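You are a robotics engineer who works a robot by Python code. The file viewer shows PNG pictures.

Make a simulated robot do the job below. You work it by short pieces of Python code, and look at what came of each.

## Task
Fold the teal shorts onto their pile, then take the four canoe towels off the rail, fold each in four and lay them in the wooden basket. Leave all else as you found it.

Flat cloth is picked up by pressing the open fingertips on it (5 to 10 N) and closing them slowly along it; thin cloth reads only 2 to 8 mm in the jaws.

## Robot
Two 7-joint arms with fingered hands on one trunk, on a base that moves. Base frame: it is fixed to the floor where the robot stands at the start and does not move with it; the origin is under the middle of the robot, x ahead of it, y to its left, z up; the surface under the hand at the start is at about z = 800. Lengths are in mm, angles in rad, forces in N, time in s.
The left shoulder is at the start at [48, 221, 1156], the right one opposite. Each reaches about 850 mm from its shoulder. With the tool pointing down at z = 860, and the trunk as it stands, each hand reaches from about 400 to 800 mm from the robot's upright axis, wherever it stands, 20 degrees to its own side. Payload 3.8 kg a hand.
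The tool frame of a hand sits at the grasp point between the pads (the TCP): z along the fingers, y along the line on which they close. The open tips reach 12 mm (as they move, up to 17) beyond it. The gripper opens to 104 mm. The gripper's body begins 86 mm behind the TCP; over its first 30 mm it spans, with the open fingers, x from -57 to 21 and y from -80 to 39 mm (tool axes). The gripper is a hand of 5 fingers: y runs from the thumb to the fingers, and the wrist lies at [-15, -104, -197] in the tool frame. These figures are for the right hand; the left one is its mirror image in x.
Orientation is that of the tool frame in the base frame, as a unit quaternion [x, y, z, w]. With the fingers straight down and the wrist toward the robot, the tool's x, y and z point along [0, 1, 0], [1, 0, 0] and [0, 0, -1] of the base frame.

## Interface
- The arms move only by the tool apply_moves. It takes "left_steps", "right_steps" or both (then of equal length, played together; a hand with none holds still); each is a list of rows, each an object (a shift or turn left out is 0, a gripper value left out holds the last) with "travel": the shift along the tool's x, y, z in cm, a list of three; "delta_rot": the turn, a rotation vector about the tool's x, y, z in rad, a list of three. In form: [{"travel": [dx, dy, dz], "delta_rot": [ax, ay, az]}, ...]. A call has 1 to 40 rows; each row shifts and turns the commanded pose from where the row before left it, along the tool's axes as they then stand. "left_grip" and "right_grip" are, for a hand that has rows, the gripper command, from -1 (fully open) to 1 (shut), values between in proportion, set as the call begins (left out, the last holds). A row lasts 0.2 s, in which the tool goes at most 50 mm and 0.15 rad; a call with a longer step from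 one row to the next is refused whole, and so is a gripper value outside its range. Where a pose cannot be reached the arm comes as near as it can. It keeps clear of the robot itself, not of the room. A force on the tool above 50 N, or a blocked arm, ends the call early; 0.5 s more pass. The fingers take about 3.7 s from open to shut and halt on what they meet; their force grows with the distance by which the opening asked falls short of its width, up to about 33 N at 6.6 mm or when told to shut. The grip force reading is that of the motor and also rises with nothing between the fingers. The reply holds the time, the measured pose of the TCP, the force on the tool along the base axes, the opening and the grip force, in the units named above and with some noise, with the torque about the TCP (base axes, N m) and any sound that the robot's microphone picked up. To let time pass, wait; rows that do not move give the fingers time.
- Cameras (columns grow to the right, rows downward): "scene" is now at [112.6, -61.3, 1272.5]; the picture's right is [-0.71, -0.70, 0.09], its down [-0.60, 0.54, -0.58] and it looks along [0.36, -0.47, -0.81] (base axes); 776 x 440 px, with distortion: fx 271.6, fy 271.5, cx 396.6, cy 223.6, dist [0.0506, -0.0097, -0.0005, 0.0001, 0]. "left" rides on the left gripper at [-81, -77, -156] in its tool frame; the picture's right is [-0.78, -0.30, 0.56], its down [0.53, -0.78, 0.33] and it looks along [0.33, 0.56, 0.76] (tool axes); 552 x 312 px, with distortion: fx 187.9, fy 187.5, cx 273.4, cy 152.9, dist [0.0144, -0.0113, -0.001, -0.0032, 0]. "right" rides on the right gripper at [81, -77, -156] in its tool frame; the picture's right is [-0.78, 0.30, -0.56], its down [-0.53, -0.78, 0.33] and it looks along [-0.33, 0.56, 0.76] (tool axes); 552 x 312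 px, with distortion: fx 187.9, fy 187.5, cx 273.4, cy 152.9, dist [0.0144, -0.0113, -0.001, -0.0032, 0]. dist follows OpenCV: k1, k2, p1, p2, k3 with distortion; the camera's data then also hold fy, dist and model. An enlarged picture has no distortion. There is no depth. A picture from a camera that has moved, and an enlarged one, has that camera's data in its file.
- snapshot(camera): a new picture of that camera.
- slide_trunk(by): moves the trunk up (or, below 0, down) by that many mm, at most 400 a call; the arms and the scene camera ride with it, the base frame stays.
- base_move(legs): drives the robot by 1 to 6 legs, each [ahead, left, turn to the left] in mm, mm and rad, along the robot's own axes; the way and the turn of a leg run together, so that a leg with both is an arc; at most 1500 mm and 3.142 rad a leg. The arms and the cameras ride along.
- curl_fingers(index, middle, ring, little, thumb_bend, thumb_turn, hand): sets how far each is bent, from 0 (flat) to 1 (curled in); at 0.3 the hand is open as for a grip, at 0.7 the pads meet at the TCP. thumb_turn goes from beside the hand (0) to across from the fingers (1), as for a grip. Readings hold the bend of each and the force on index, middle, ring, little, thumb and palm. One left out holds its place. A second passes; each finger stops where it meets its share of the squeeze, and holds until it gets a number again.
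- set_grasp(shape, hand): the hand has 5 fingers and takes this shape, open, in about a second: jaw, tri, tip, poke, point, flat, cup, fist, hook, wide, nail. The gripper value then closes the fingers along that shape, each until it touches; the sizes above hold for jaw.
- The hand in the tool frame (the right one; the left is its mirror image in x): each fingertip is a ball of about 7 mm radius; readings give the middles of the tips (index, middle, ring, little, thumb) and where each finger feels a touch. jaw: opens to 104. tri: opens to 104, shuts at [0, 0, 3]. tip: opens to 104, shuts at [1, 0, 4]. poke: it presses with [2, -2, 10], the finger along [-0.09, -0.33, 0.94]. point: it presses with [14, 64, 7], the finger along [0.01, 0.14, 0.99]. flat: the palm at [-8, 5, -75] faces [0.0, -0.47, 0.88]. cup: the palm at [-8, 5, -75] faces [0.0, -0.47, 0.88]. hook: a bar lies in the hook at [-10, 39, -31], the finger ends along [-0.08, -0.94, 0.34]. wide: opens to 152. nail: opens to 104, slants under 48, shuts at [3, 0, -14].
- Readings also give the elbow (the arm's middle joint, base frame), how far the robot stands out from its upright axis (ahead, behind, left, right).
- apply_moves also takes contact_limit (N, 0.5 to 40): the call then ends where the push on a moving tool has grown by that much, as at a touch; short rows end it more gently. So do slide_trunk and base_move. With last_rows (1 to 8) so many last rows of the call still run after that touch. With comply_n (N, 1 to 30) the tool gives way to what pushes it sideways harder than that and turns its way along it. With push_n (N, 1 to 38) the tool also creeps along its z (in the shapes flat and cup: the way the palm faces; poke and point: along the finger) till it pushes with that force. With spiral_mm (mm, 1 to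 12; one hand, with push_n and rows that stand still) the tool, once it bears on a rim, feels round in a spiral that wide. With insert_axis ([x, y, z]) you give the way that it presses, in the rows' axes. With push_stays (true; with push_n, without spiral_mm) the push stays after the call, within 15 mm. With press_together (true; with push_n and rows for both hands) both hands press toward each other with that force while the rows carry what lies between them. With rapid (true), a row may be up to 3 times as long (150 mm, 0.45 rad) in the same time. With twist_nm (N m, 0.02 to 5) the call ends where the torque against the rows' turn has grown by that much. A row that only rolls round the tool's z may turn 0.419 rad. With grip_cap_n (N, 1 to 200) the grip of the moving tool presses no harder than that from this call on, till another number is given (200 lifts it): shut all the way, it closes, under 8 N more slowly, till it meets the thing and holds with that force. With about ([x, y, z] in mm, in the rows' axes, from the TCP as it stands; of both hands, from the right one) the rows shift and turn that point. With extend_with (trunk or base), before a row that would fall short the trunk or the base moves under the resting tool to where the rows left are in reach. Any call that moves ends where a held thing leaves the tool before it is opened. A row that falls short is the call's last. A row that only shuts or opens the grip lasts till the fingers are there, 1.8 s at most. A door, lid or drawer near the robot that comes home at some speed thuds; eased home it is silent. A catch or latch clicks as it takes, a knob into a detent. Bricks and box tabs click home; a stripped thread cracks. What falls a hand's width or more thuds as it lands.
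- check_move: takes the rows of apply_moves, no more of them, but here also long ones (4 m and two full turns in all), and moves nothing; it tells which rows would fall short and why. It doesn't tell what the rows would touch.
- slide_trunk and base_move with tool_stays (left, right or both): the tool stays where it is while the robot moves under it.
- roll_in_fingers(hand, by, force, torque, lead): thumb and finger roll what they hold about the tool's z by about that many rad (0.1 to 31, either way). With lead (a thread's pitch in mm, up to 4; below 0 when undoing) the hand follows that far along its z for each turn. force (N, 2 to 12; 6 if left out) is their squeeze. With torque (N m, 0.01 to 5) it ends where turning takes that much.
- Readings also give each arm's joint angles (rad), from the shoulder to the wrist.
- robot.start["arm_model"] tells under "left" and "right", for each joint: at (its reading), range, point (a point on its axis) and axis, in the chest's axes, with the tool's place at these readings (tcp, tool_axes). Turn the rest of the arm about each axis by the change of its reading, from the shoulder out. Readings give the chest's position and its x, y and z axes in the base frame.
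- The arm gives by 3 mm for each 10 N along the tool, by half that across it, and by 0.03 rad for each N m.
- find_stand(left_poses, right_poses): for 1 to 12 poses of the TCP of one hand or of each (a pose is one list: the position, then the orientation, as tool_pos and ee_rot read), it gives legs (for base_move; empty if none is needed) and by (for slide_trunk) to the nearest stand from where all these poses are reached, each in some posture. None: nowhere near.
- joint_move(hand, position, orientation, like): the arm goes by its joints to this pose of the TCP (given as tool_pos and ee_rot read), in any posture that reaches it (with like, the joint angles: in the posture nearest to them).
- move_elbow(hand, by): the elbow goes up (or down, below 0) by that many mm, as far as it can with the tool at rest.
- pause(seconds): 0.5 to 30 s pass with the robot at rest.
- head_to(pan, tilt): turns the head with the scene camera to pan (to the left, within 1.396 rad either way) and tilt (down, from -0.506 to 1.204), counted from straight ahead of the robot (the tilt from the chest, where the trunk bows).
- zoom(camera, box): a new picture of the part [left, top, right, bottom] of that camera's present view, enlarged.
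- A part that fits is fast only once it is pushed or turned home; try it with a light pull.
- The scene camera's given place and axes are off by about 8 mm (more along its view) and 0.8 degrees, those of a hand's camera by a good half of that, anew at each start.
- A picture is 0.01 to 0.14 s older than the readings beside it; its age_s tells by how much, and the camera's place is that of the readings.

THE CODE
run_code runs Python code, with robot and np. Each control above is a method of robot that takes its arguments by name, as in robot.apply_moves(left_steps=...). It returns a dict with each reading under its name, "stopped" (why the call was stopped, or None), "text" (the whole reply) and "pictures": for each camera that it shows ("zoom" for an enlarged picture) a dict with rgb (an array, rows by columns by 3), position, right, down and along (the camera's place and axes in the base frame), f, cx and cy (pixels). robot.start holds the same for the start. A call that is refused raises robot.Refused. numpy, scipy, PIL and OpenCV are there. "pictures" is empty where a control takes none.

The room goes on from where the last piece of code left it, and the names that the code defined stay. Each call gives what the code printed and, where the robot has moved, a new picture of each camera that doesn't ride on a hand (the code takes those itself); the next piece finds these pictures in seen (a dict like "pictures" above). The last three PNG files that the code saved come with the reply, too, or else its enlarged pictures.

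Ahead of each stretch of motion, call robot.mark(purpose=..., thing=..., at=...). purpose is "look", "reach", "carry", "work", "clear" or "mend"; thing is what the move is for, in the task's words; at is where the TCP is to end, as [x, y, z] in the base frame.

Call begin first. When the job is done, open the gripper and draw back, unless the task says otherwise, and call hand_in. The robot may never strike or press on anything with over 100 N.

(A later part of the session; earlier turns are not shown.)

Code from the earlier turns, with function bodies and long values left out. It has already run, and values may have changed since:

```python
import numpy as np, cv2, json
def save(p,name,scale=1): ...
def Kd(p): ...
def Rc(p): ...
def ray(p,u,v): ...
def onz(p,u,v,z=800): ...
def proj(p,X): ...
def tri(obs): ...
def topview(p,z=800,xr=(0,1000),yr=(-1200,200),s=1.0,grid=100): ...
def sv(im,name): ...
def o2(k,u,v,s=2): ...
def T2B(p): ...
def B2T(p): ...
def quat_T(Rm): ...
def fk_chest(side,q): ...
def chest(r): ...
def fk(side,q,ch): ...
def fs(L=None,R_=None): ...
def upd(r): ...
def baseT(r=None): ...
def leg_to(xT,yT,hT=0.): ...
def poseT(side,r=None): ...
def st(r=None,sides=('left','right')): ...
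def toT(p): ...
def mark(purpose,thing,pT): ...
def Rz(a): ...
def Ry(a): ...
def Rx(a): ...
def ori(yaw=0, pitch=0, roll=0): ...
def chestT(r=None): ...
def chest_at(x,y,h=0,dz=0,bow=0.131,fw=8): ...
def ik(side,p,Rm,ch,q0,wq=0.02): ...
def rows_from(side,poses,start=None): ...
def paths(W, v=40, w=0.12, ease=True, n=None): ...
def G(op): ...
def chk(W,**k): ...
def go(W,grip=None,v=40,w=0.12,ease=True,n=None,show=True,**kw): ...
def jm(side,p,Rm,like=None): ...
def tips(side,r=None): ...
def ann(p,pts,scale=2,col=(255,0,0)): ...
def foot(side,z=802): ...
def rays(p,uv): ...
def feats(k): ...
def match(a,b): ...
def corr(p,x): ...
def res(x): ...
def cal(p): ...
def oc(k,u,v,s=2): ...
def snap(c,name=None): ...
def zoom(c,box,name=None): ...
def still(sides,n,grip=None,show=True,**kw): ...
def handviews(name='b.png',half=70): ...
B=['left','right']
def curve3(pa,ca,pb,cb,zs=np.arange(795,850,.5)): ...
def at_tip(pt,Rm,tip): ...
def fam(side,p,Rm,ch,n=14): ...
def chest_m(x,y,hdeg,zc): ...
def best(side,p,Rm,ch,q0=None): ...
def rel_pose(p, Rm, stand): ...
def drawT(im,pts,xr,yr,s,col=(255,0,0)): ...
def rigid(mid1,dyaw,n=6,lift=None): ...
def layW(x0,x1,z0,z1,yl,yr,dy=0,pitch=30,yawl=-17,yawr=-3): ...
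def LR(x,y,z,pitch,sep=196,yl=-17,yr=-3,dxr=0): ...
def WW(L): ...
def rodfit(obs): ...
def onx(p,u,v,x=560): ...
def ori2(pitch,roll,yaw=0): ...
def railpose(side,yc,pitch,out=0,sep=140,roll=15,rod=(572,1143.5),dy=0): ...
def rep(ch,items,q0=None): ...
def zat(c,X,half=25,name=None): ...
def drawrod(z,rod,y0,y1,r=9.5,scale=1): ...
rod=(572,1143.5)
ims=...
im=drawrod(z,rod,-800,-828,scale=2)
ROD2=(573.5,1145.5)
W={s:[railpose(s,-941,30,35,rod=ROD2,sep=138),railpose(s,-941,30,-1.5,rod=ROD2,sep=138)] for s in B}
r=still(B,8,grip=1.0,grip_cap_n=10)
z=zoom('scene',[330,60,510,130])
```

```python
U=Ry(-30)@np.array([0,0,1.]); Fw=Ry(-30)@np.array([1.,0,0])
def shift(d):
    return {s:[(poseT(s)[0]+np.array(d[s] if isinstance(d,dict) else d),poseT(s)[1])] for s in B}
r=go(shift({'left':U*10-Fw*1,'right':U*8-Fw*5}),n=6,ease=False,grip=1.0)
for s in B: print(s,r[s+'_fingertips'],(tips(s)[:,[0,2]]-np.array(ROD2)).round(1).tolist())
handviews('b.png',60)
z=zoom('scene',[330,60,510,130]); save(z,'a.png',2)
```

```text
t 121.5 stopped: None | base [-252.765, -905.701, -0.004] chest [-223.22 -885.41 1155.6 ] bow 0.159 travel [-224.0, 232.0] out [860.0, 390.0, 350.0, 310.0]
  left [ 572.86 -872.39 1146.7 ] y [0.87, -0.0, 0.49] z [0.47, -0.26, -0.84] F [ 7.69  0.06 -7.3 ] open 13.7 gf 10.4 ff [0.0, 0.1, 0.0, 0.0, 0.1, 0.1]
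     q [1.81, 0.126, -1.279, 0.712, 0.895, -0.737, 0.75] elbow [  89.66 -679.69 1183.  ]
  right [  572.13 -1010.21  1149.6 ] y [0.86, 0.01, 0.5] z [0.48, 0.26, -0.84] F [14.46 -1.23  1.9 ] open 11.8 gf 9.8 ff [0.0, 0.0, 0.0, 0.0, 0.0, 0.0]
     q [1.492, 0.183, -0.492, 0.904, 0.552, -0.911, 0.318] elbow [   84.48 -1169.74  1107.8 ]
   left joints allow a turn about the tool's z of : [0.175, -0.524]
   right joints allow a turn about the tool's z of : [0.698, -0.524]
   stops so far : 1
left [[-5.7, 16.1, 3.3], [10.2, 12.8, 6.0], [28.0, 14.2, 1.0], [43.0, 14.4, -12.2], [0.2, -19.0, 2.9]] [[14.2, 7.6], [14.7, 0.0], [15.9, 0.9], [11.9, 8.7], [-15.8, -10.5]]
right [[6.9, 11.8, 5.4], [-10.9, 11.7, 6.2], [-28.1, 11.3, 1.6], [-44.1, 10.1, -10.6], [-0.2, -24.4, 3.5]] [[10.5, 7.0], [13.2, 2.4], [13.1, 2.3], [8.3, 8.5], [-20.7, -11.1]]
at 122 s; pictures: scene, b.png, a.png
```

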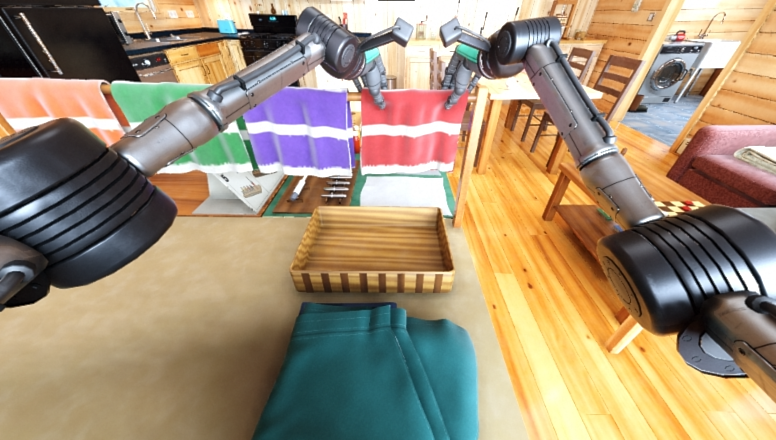

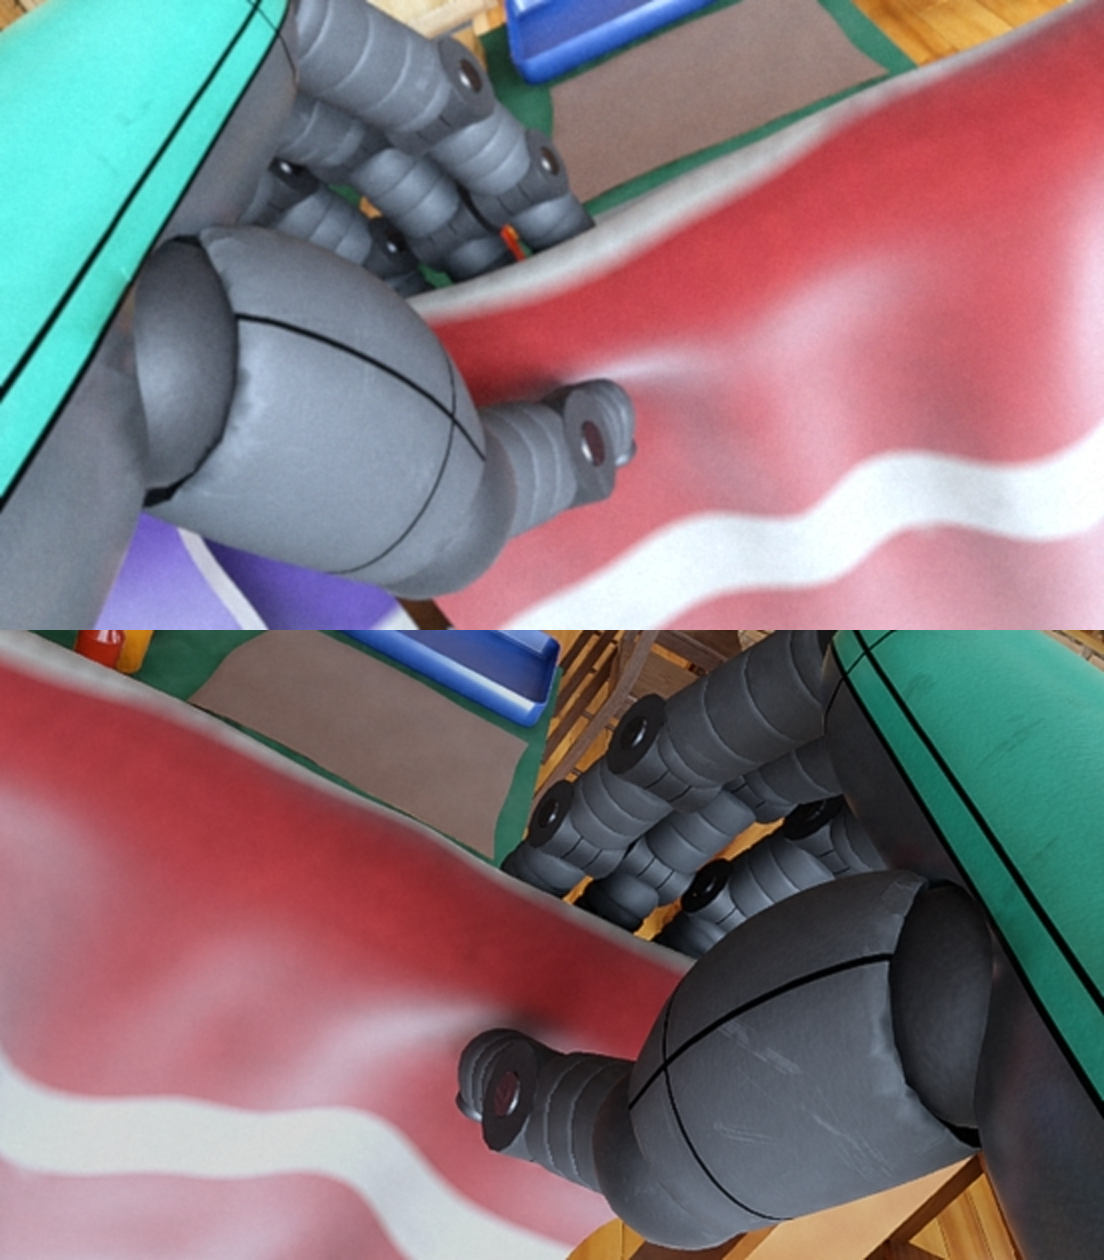

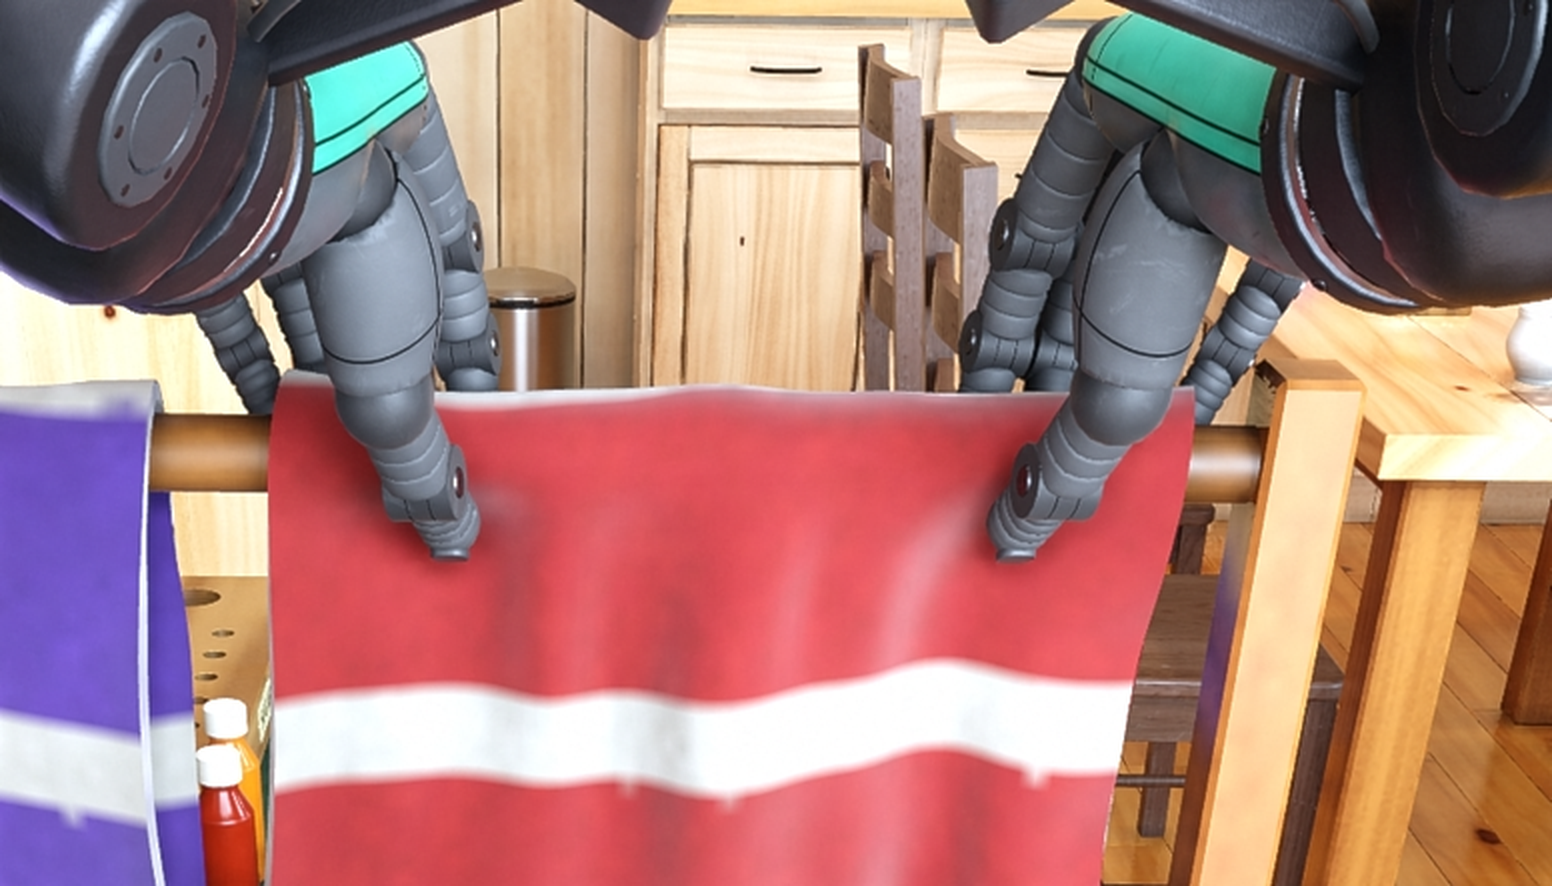

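```python
r=go(shift({'left':U*0.5,'right':U*1.5+Fw*6}),n=5,ease=False,grip=1.0,grip_cap_n=4)
for s in B: print(s,r[s+'_fingertips'],(tips(s)[:,[0,2]]-np.array(ROD2)).round(1).tolist())
handviews('b.png',60)
z=zoom('scene',[330,60,510,130]); save(z,'a.png',2)
```

```text
t 123.0 stopped: None | base [-252.982, -905.65, -0.004] chest [-225.04 -885.53 1155.9 ] bow 0.157 travel [-224.0, 232.0] out [860.0, 390.0, 350.0, 310.0]
  left [ 571.55 -872.5  1148.  ] y [0.87, -0.01, 0.49] z [0.47, -0.27, -0.84] F [ 9.14 -0.01 -5.9 ] open 11.8 gf 4.0 ff [0.1, 0.0, 0.0, 0.2, 0.0, 0.0]
     q [1.81, 0.124, -1.278, 0.709, 0.899, -0.735, 0.747] elbow [  89.66 -679.69 1183.  ]
  right [  573.59 -1009.86  1152.2 ] y [0.87, 0.01, 0.5] z [0.48, 0.26, -0.84] F [ 4.31 -0.84 -2.  ] open 9.9 gf 4.6 ff [0.0, 0.1, 0.0, 0.0, 0.1, 0.0]
     q [1.513, 0.171, -0.49, 0.864, 0.553, -0.906, 0.309] elbow [   85.72 -1166.26  1114.  ]
   left joints allow a turn about the tool's z of : [0.175, -0.524]
   right joints allow a turn about the tool's z of : [0.698, -0.349]
   stops so far : 1
left [[-6.4, 17.2, 5.3], [12.4, 13.3, 7.2], [27.9, 15.4, 1.4], [43.0, 14.4, -12.2], [0.2, -18.9, 4.1]] [[14.7, 7.9], [14.7, 0.1], [15.9, 2.4], [10.7, 9.9], [-16.5, -10.2]]
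right [[6.0, 9.2, 5.2], [-11.1, 11.5, 5.3], [-27.9, 9.5, 1.5], [-44.6, 7.5, -11.4], [-2.5, -25.2, 4.5]] [[9.8, 8.2], [14.1, 5.6], [12.8, 4.1], [7.1, 10.2], [-19.3, -10.2]]
at 123 s; pictures: scene, b.png, a.png
```

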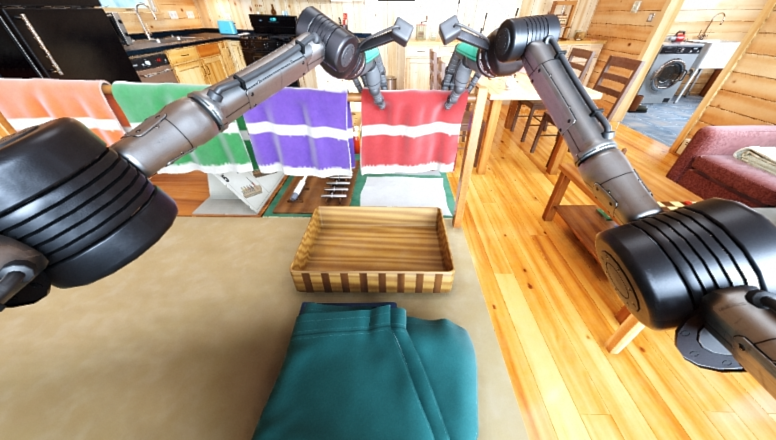

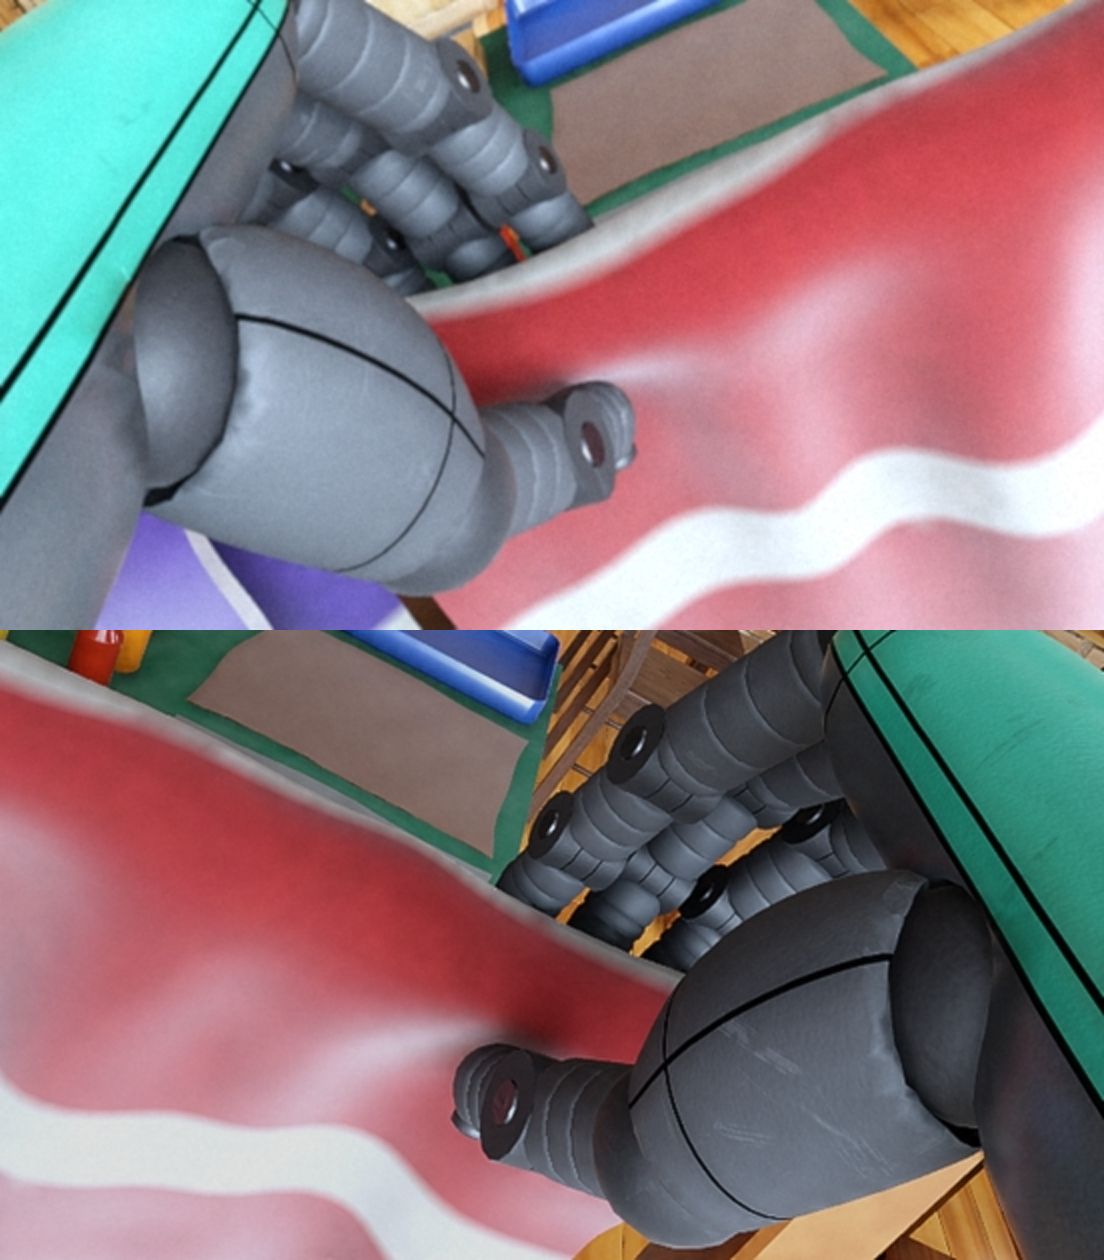

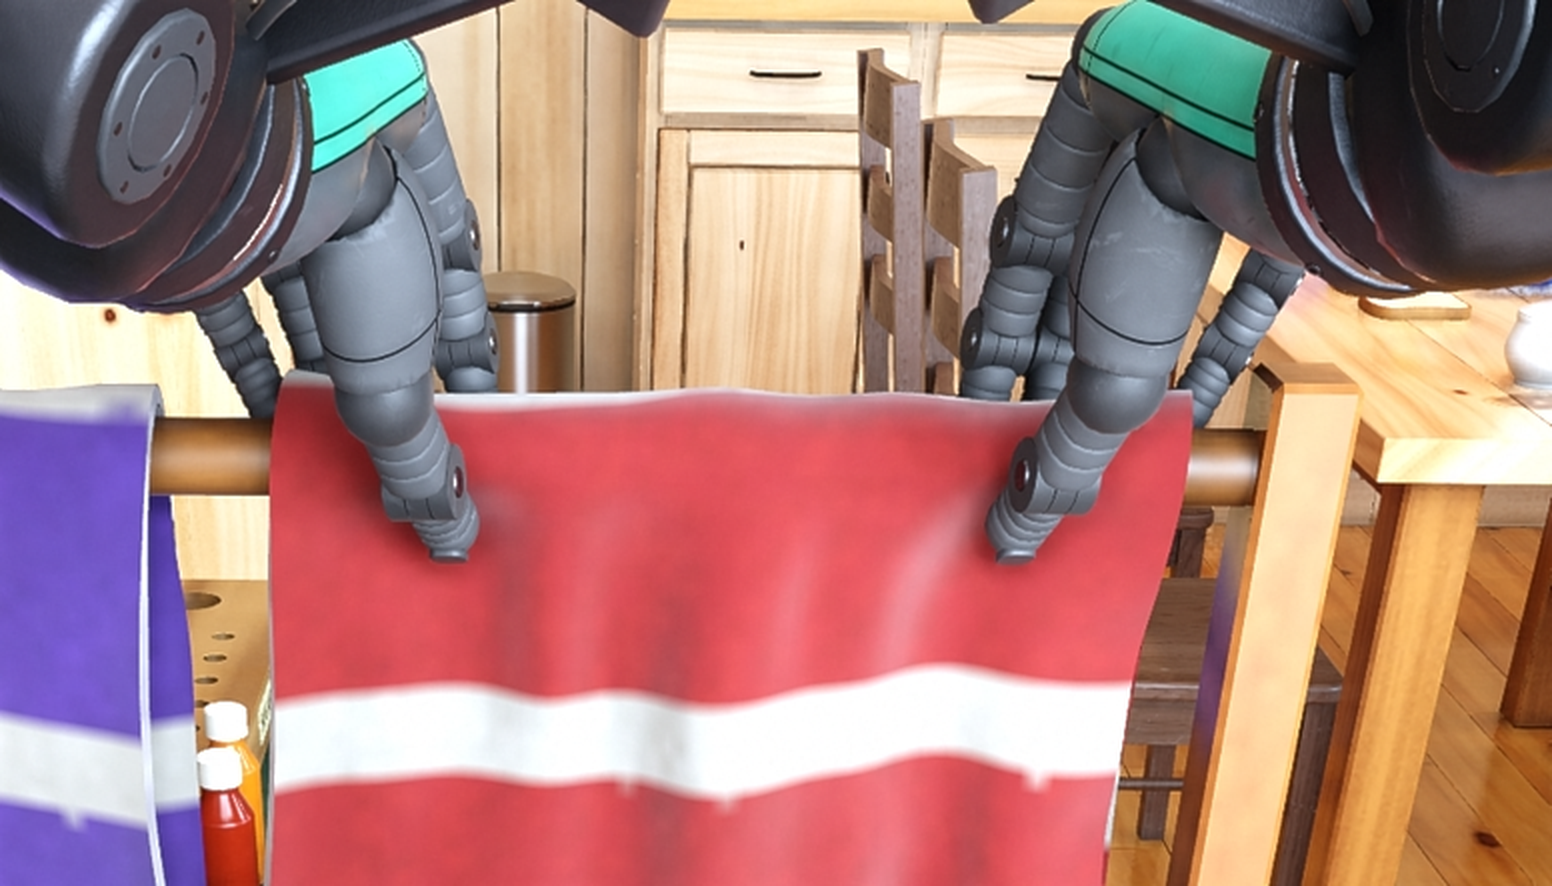

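```python
r=go(shift({'left':U*6+Fw*1.5,'right':U*6}),n=6,ease=False,grip=1.0)
for s in B: print(s,r[s+'_fingertips'],(tips(s)[:,[0,2]]-np.array(ROD2)).round(1).tolist())
handviews('b.png',60)
z=zoom('scene',[330,60,510,130]); save(z,'a.png',2)
```

```text
t 124.8 stopped: None | base [-253.079, -905.673, -0.004] chest [-229.62 -885.27 1156.3 ] bow 0.153 travel [-224.0, 232.0] out [850.0, 390.0, 350.0, 310.0]
  left [ 563.42 -872.86 1164.6 ] y [0.87, -0.01, 0.5] z [0.48, -0.26, -0.83] F [4.1  0.04 5.  ] open 11.8 gf 3.9 ff [0.1, 0.1, 0.0, 0.0, 0.1, 0.1]
     q [1.824, 0.134, -1.272, 0.733, 0.894, -0.752, 0.754] elbow [  87.93 -676.71 1188.1 ]
  right [  564.85 -1008.52  1164.4 ] y [0.86, 0.0, 0.51] z [0.49, 0.26, -0.83] F [-0.01 -0.41  3.7 ] open 8.4 gf 4.4 ff [0.0, 0.0, 0.0, 0.0, 0.1, 0.0]
     q [1.513, 0.176, -0.49, 0.895, 0.545, -0.929, 0.328] elbow [   84.99 -1167.56  1114.9 ]
   left joints allow a turn about the tool's z of : [0.175, -0.524]
   right joints allow a turn about the tool's z of : [0.698, -0.524]
   stops so far : 1
left [[-6.2, 12.3, 3.6], [12.0, 13.6, 6.6], [27.5, 12.6, 1.5], [41.7, 13.4, -12.0], [-1.2, -12.3, 2.2]] [[1.4, 23.7], [6.5, 17.7], [5.3, 17.9], [1.5, 26.4], [-19.8, 11.4]]
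right [[6.1, 5.9, 4.2], [-11.2, 6.3, 4.2], [-26.6, 8.5, 0.2], [-41.7, 3.7, -12.1], [0.3, -15.2, 2.1]] [[-2.3, 19.7], [0.3, 16.1], [2.3, 17.2], [-5.8, 21.7], [-20.8, 9.5]]
at 126 s; pictures: scene, b.png, a.png
```

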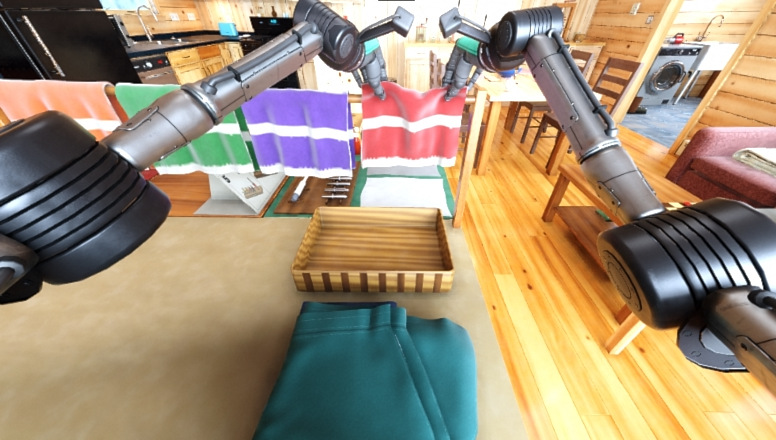

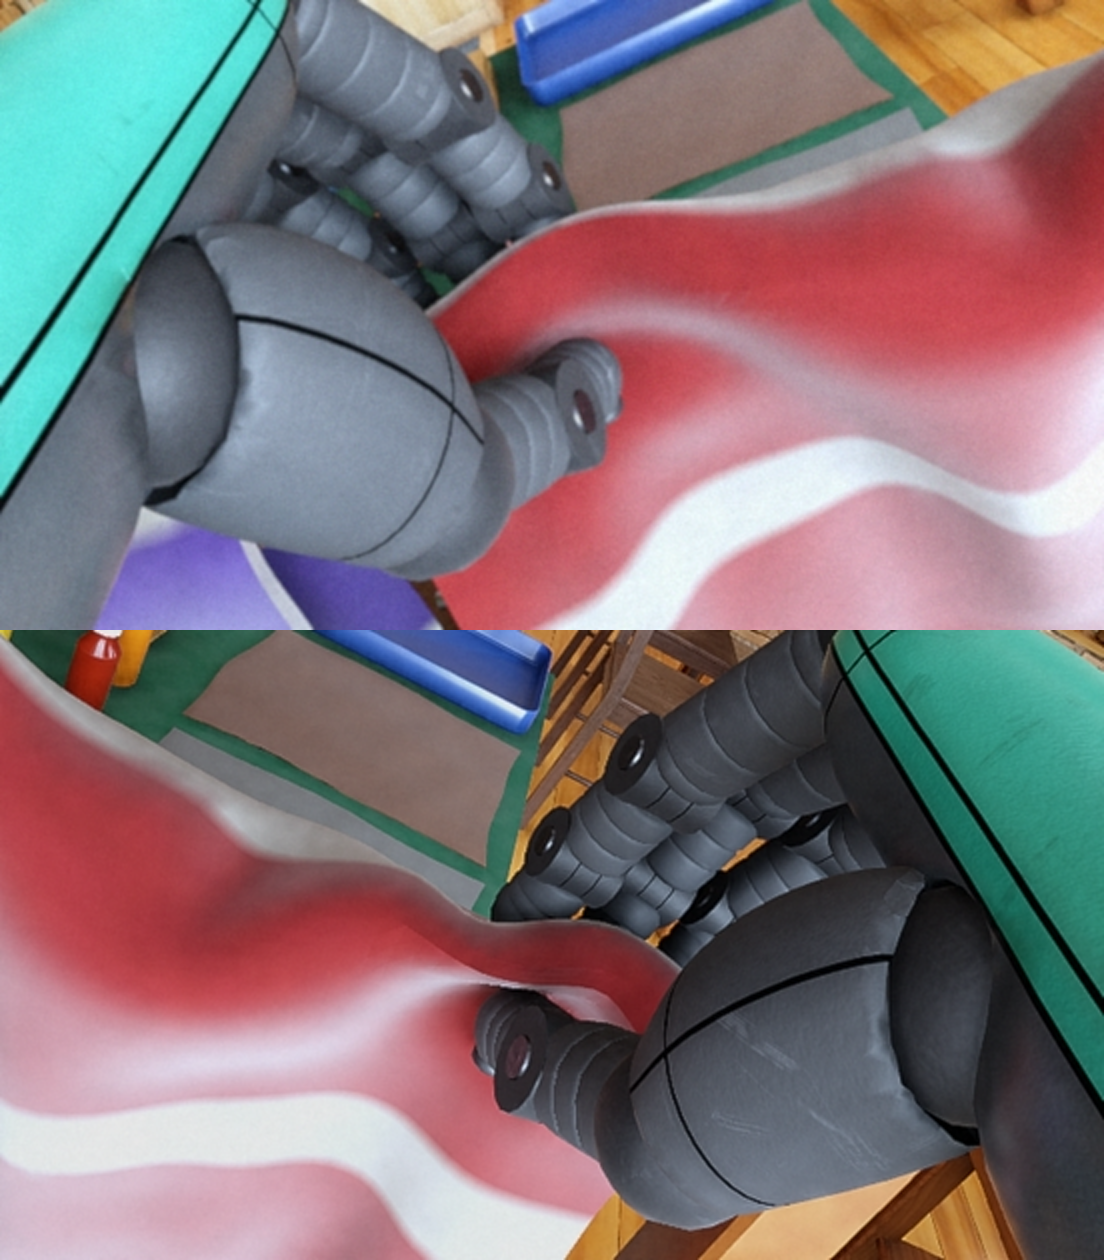

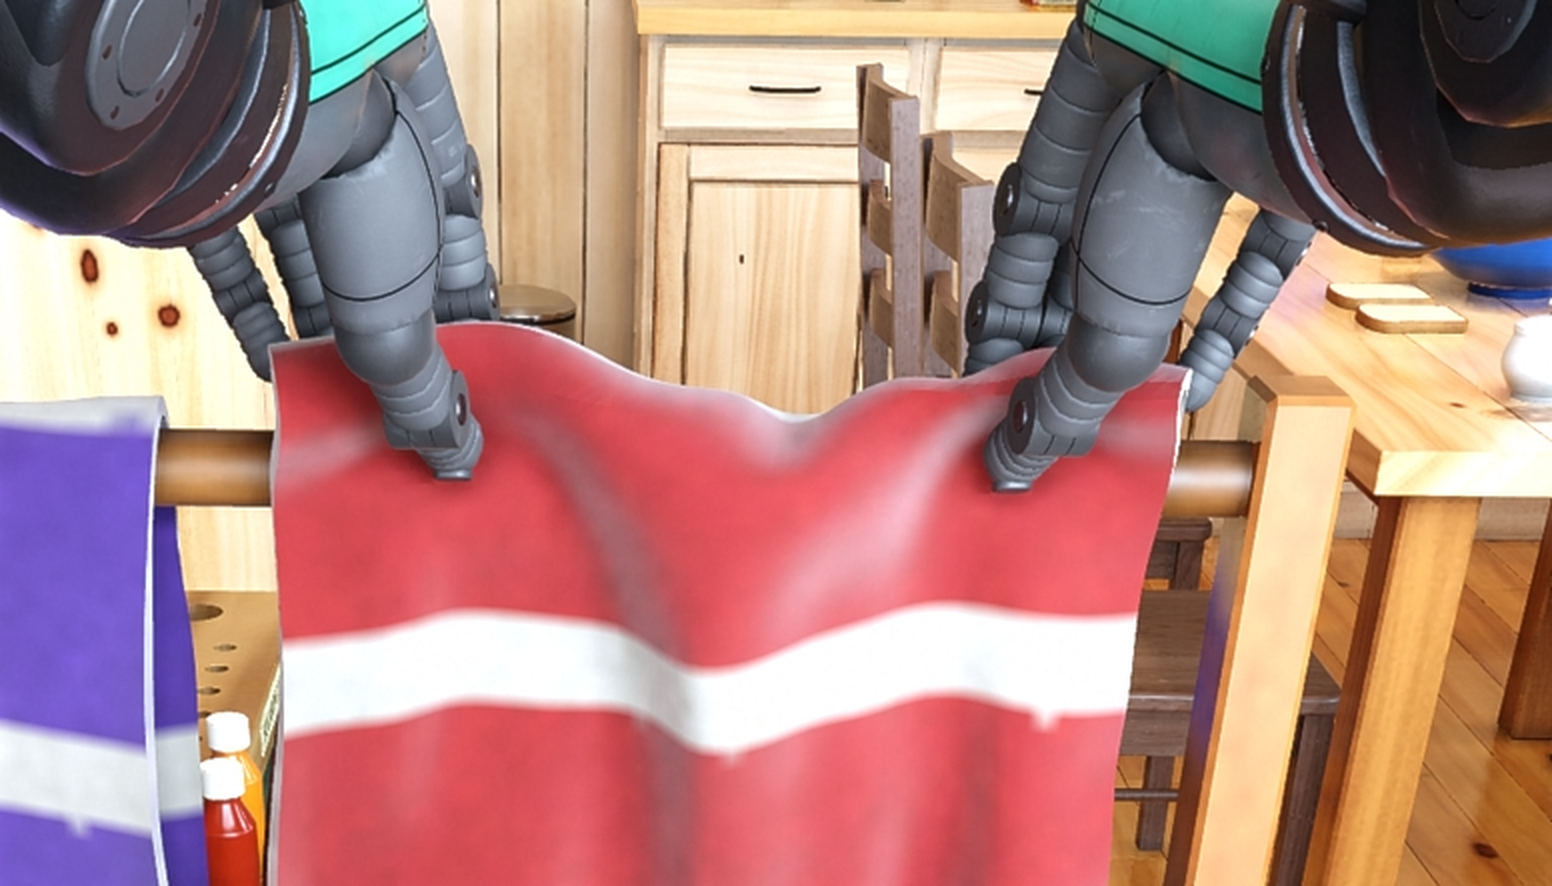

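```python
r=go(shift({'left':U*4,'right':U*4}),n=6,ease=False,grip=1.0,grip_cap_n=200)
mark('carry','red canoe towel',[400,-941,1290])
r=go(shift({'left':np.array([-12,2,38.]),'right':np.array([-12,-2,38.])}),v=15)
handviews('b.png',80)
z=zoom('scene',[310,40,530,200]); save(z,'a.png',2)
```

```text
t 129.8 stopped: None | base [-252.982, -905.65, -0.004] chest [-229.73 -884.79 1156.  ] bow 0.152 travel [-224.0, 232.0] out [840.0, 390.0, 350.0, 310.0]
  left [ 560.78 -872.56 1168.3 ] y [0.87, -0.0, 0.5] z [0.48, -0.27, -0.83] F [-0.13  1.    4.7 ] open 3.4 gf 33.0 ff [0.0, 0.0, 0.0, 0.0, 0.0, 0.0]
     q [1.829, 0.14, -1.271, 0.749, 0.888, -0.764, 0.766] elbow [  88.37 -674.65 1189.2 ]
  right [  562.36 -1007.98  1168.8 ] y [0.86, 0.0, 0.51] z [0.49, 0.26, -0.83] F [1.75 0.41 4.1 ] open 0.0 gf 33.3 ff [0.1, 0.1, 0.1, 0.0, 0.0, 0.0]
     q [1.513, 0.18, -0.489, 0.911, 0.543, -0.939, 0.333] elbow [   85.1  -1168.46  1115.1 ]
   left joints allow a turn about the tool's z of : [0.175, -0.524]
   right joints allow a turn about the tool's z of : [0.698, -0.524]
   stops so far : 1
t 131.1 stopped: None | base [-252.982, -905.65, -0.004] chest [-228.73 -885.58 1156.1 ] bow 0.154 travel [-224.0, 232.0] out [830.0, 390.0, 350.0, 310.0]
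  left [ 550.1  -871.26 1203.  ] y [0.87, -0.0, 0.5] z [0.48, -0.26, -0.84] F [ 0.44 -0.1  -0.1 ] open 0.0 gf 33.5 ff [0.0, 0.0, 0.1, 0.0, 0.0, 0.0]
     q [1.88, 0.148, -1.239, 0.77, 0.911, -0.838, 0.744] elbow [  85.91 -672.05 1203.7 ]
  right [  551.57 -1011.03  1204.2 ] y [0.86, 0.0, 0.5] z [0.49, 0.26, -0.83] F [ 0.02 -0.51 -0.8 ] open 0.0 gf 33.7 ff [0.1, 0.0, 0.1, 0.1, 0.0, 0.0]
     q [1.567, 0.183, -0.473, 0.93, 0.548, -1.019, 0.339] elbow [   86.75 -1170.23  1131.1 ]
   left joints allow a turn about the tool's z of : [0.349, -0.524]
   right joints allow a turn about the tool's z of : [0.698, -0.524]
   stops so far : 1
at 132 s; pictures: scene, b.png, a.png
```

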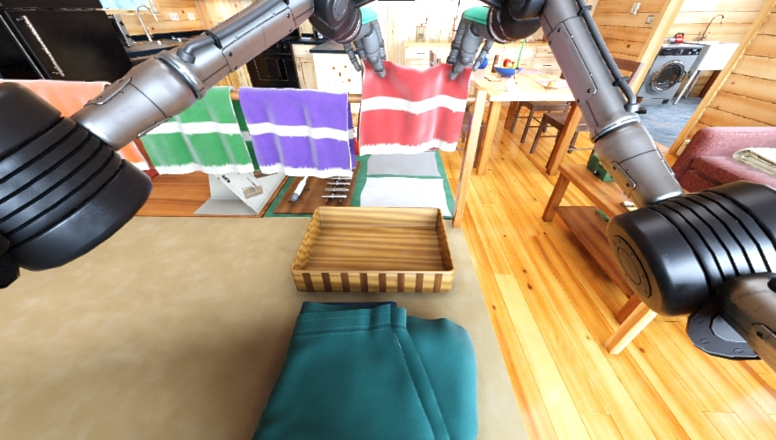

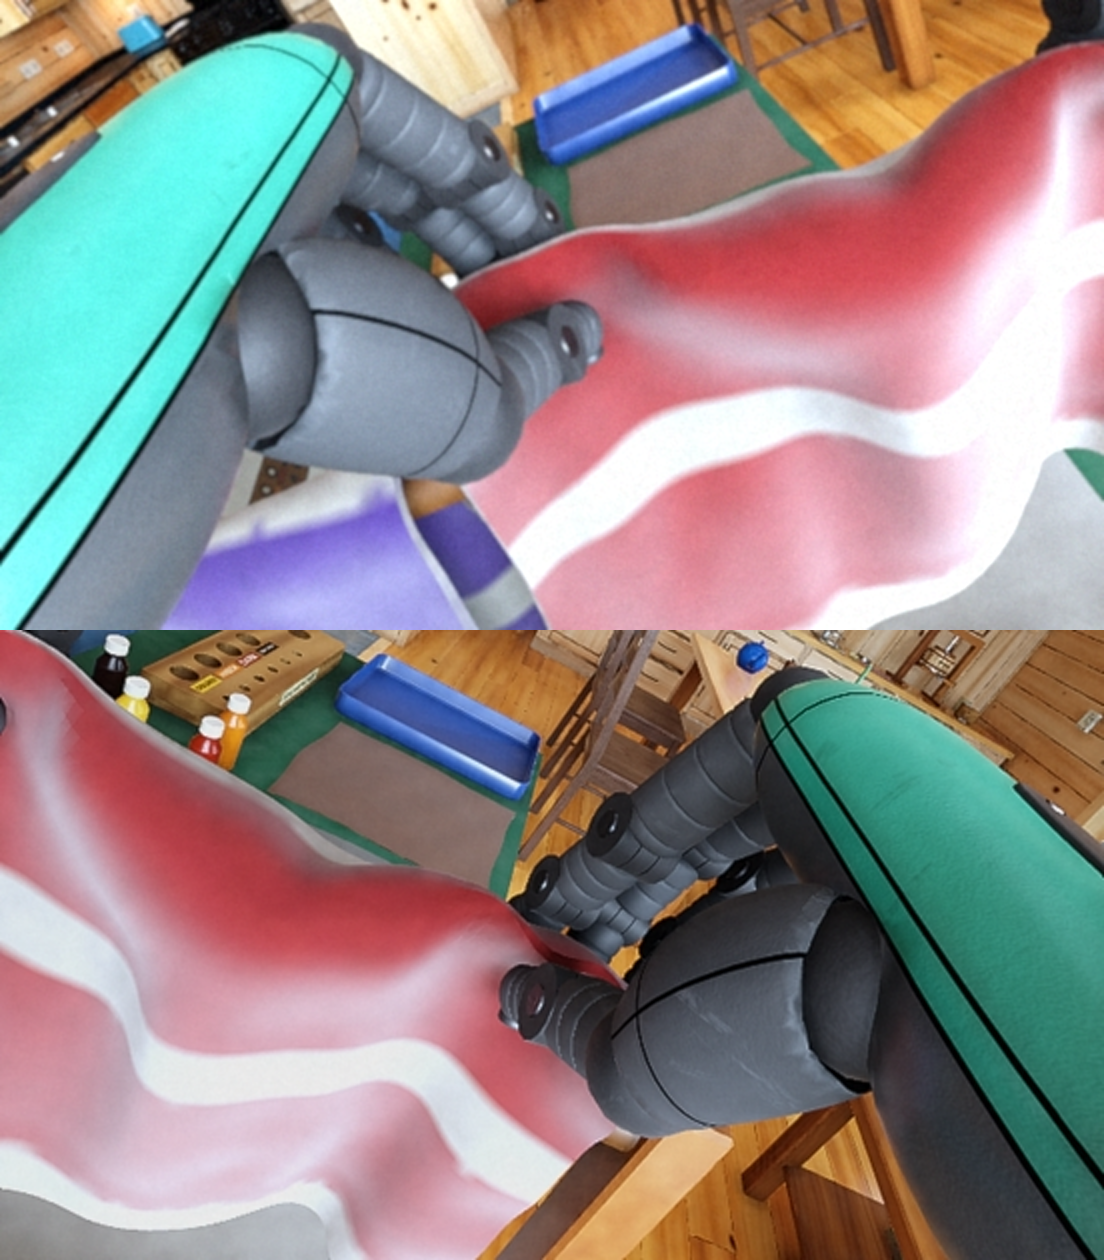

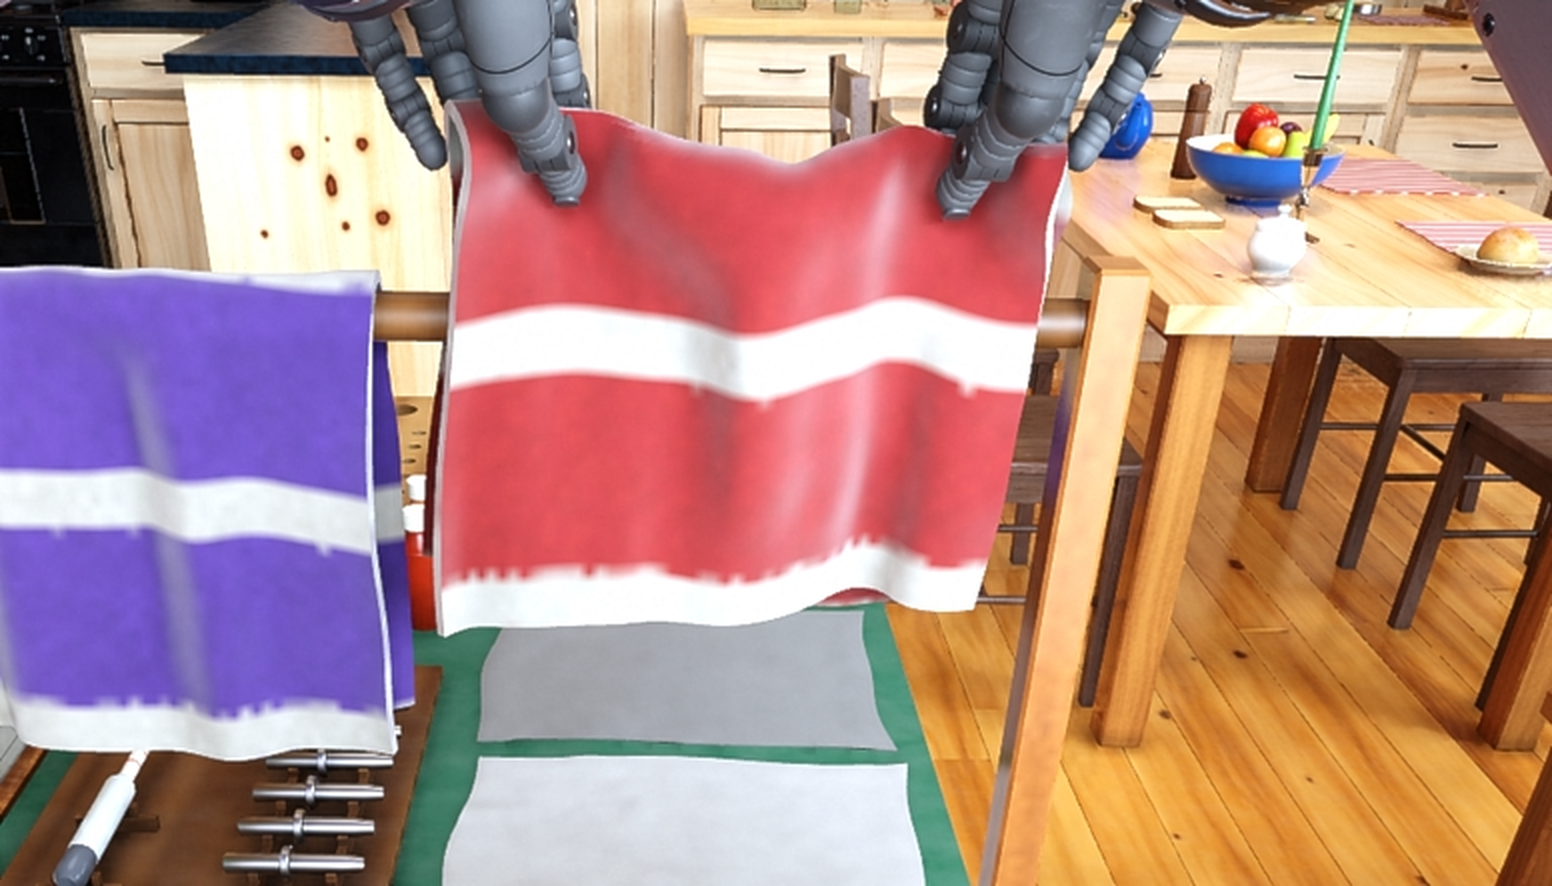

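```python
def TP(x,y,z,pitch,sep=148,roll=15): return ([x,y+sep/2,z],ori2(pitch,-roll)),([x,y-sep/2,z],ori2(pitch,roll))
W=WW([TP(505,-938,1285,35),TP(400,-925,1290,32),TP(370,-915,1200,18),TP(385,-910,1100,8)])
r=chk(W,v=30)
if r['text'].startswith('every'):
    go(W,v=30)
    z=zoom('scene',[260,60,540,330]); save(z,'c.png',2)
    mark('carry','red canoe towel',[390,-520,1100])
    r=upd(robot.base_move(legs=[leg_to(-260,-520,0)])); st()
    handviews('b.png',140)
    z=zoom('scene',[260,60,540,330],'t7'); save(z,'a.png',2)
```

```text
15 rows: every row is in reach
left fingertips at the last pose, as now bent (base frame): [[509.0, -925.0, 1097.0], [506.0, -909.0, 1092.0], [506.0, -890.0, 1094.0], [513.0, -874.0, 1101.0], [493.0, -918.0, 1097.0]]
right fingertips at the last pose, as now bent (base frame): [[472.0, -1052.0, 1097.0], [467.0, -1069.0, 1092.0], [457.0, -1084.0, 1095.0], [457.0, -1102.0, 1101.0], [454.0, -1056.0, 1095.0]]
t 136.6 stopped: None | base [-252.982, -905.65, -0.004] chest [-229.26 -885.5  1156.5 ] bow 0.153 travel [-224.0, 232.0] out [680.0, 390.0, 460.0, 360.0]
  left [ 385.35 -834.94 1099.5 ] y [0.99, 0.01, 0.14] z [0.14, -0.26, -0.96] F [-0.22 -0.36  0.2 ] open 0.0 gf 33.5 ff [0.0, 0.0, 0.0, 0.0, 0.0, 0.0]
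     q [1.775, 0.611, -1.293, 1.614, 1.07, -1.262, 1.093] elbow [  53.65 -543.31 1170.9 ]
  right [ 385.47 -982.52 1099.4 ] y [0.99, -0.0, 0.15] z [0.14, 0.26, -0.96] F [ 0.02 -0.51 -0.2 ] open 0.0 gf 33.3 ff [0.1, 0.0, 0.1, 0.0, 0.1, 0.0]
     q [1.213, 0.339, -0.482, 1.656, 0.609, -1.614, 0.677] elbow [   54.71 -1213.6   1036.  ]
   left joints allow a turn about the tool's z of : [1.745, -1.745]
   right joints allow a turn about the tool's z of : [1.745, -1.745]
   stops so far : 1
t 139.9 stopped: None | base [-258.47, -530.789, -0.004] chest [-248.28 -528.71 1152.  ] bow 0.142 travel [-225.0, 232.0] out [680.0, 390.0, 450.0, 360.0]
  left [ 377.53 -455.39 1098.1 ] y [0.99, 0.01, 0.14] z [0.14, -0.26, -0.96] F [-0.19 -0.05 -0.1 ] open 0.0 gf 33.1 ff [0.0, 0.0, 0.0, 0.0, 0.0, 0.0]
     q [1.756, 0.642, -1.283, 1.58, 1.101, -1.227, 1.038] elbow [  40.51 -155.97 1166.2 ]
  right [ 378.33 -602.81 1098.2 ] y [0.99, 0.0, 0.14] z [0.14, 0.26, -0.96] F [ 0.07 -0.29 -0.3 ] open 0.0 gf 32.5 ff [0.0, 0.0, 0.0, 0.0, 0.0, 0.1]
     q [1.257, 0.286, -0.522, 1.578, 0.581, -1.6, 0.681] elbow [  57.5  -818.41 1044.9 ]
   stops so far : 1
at 141 s; pictures: scene, c.png, b.png, a.png
```

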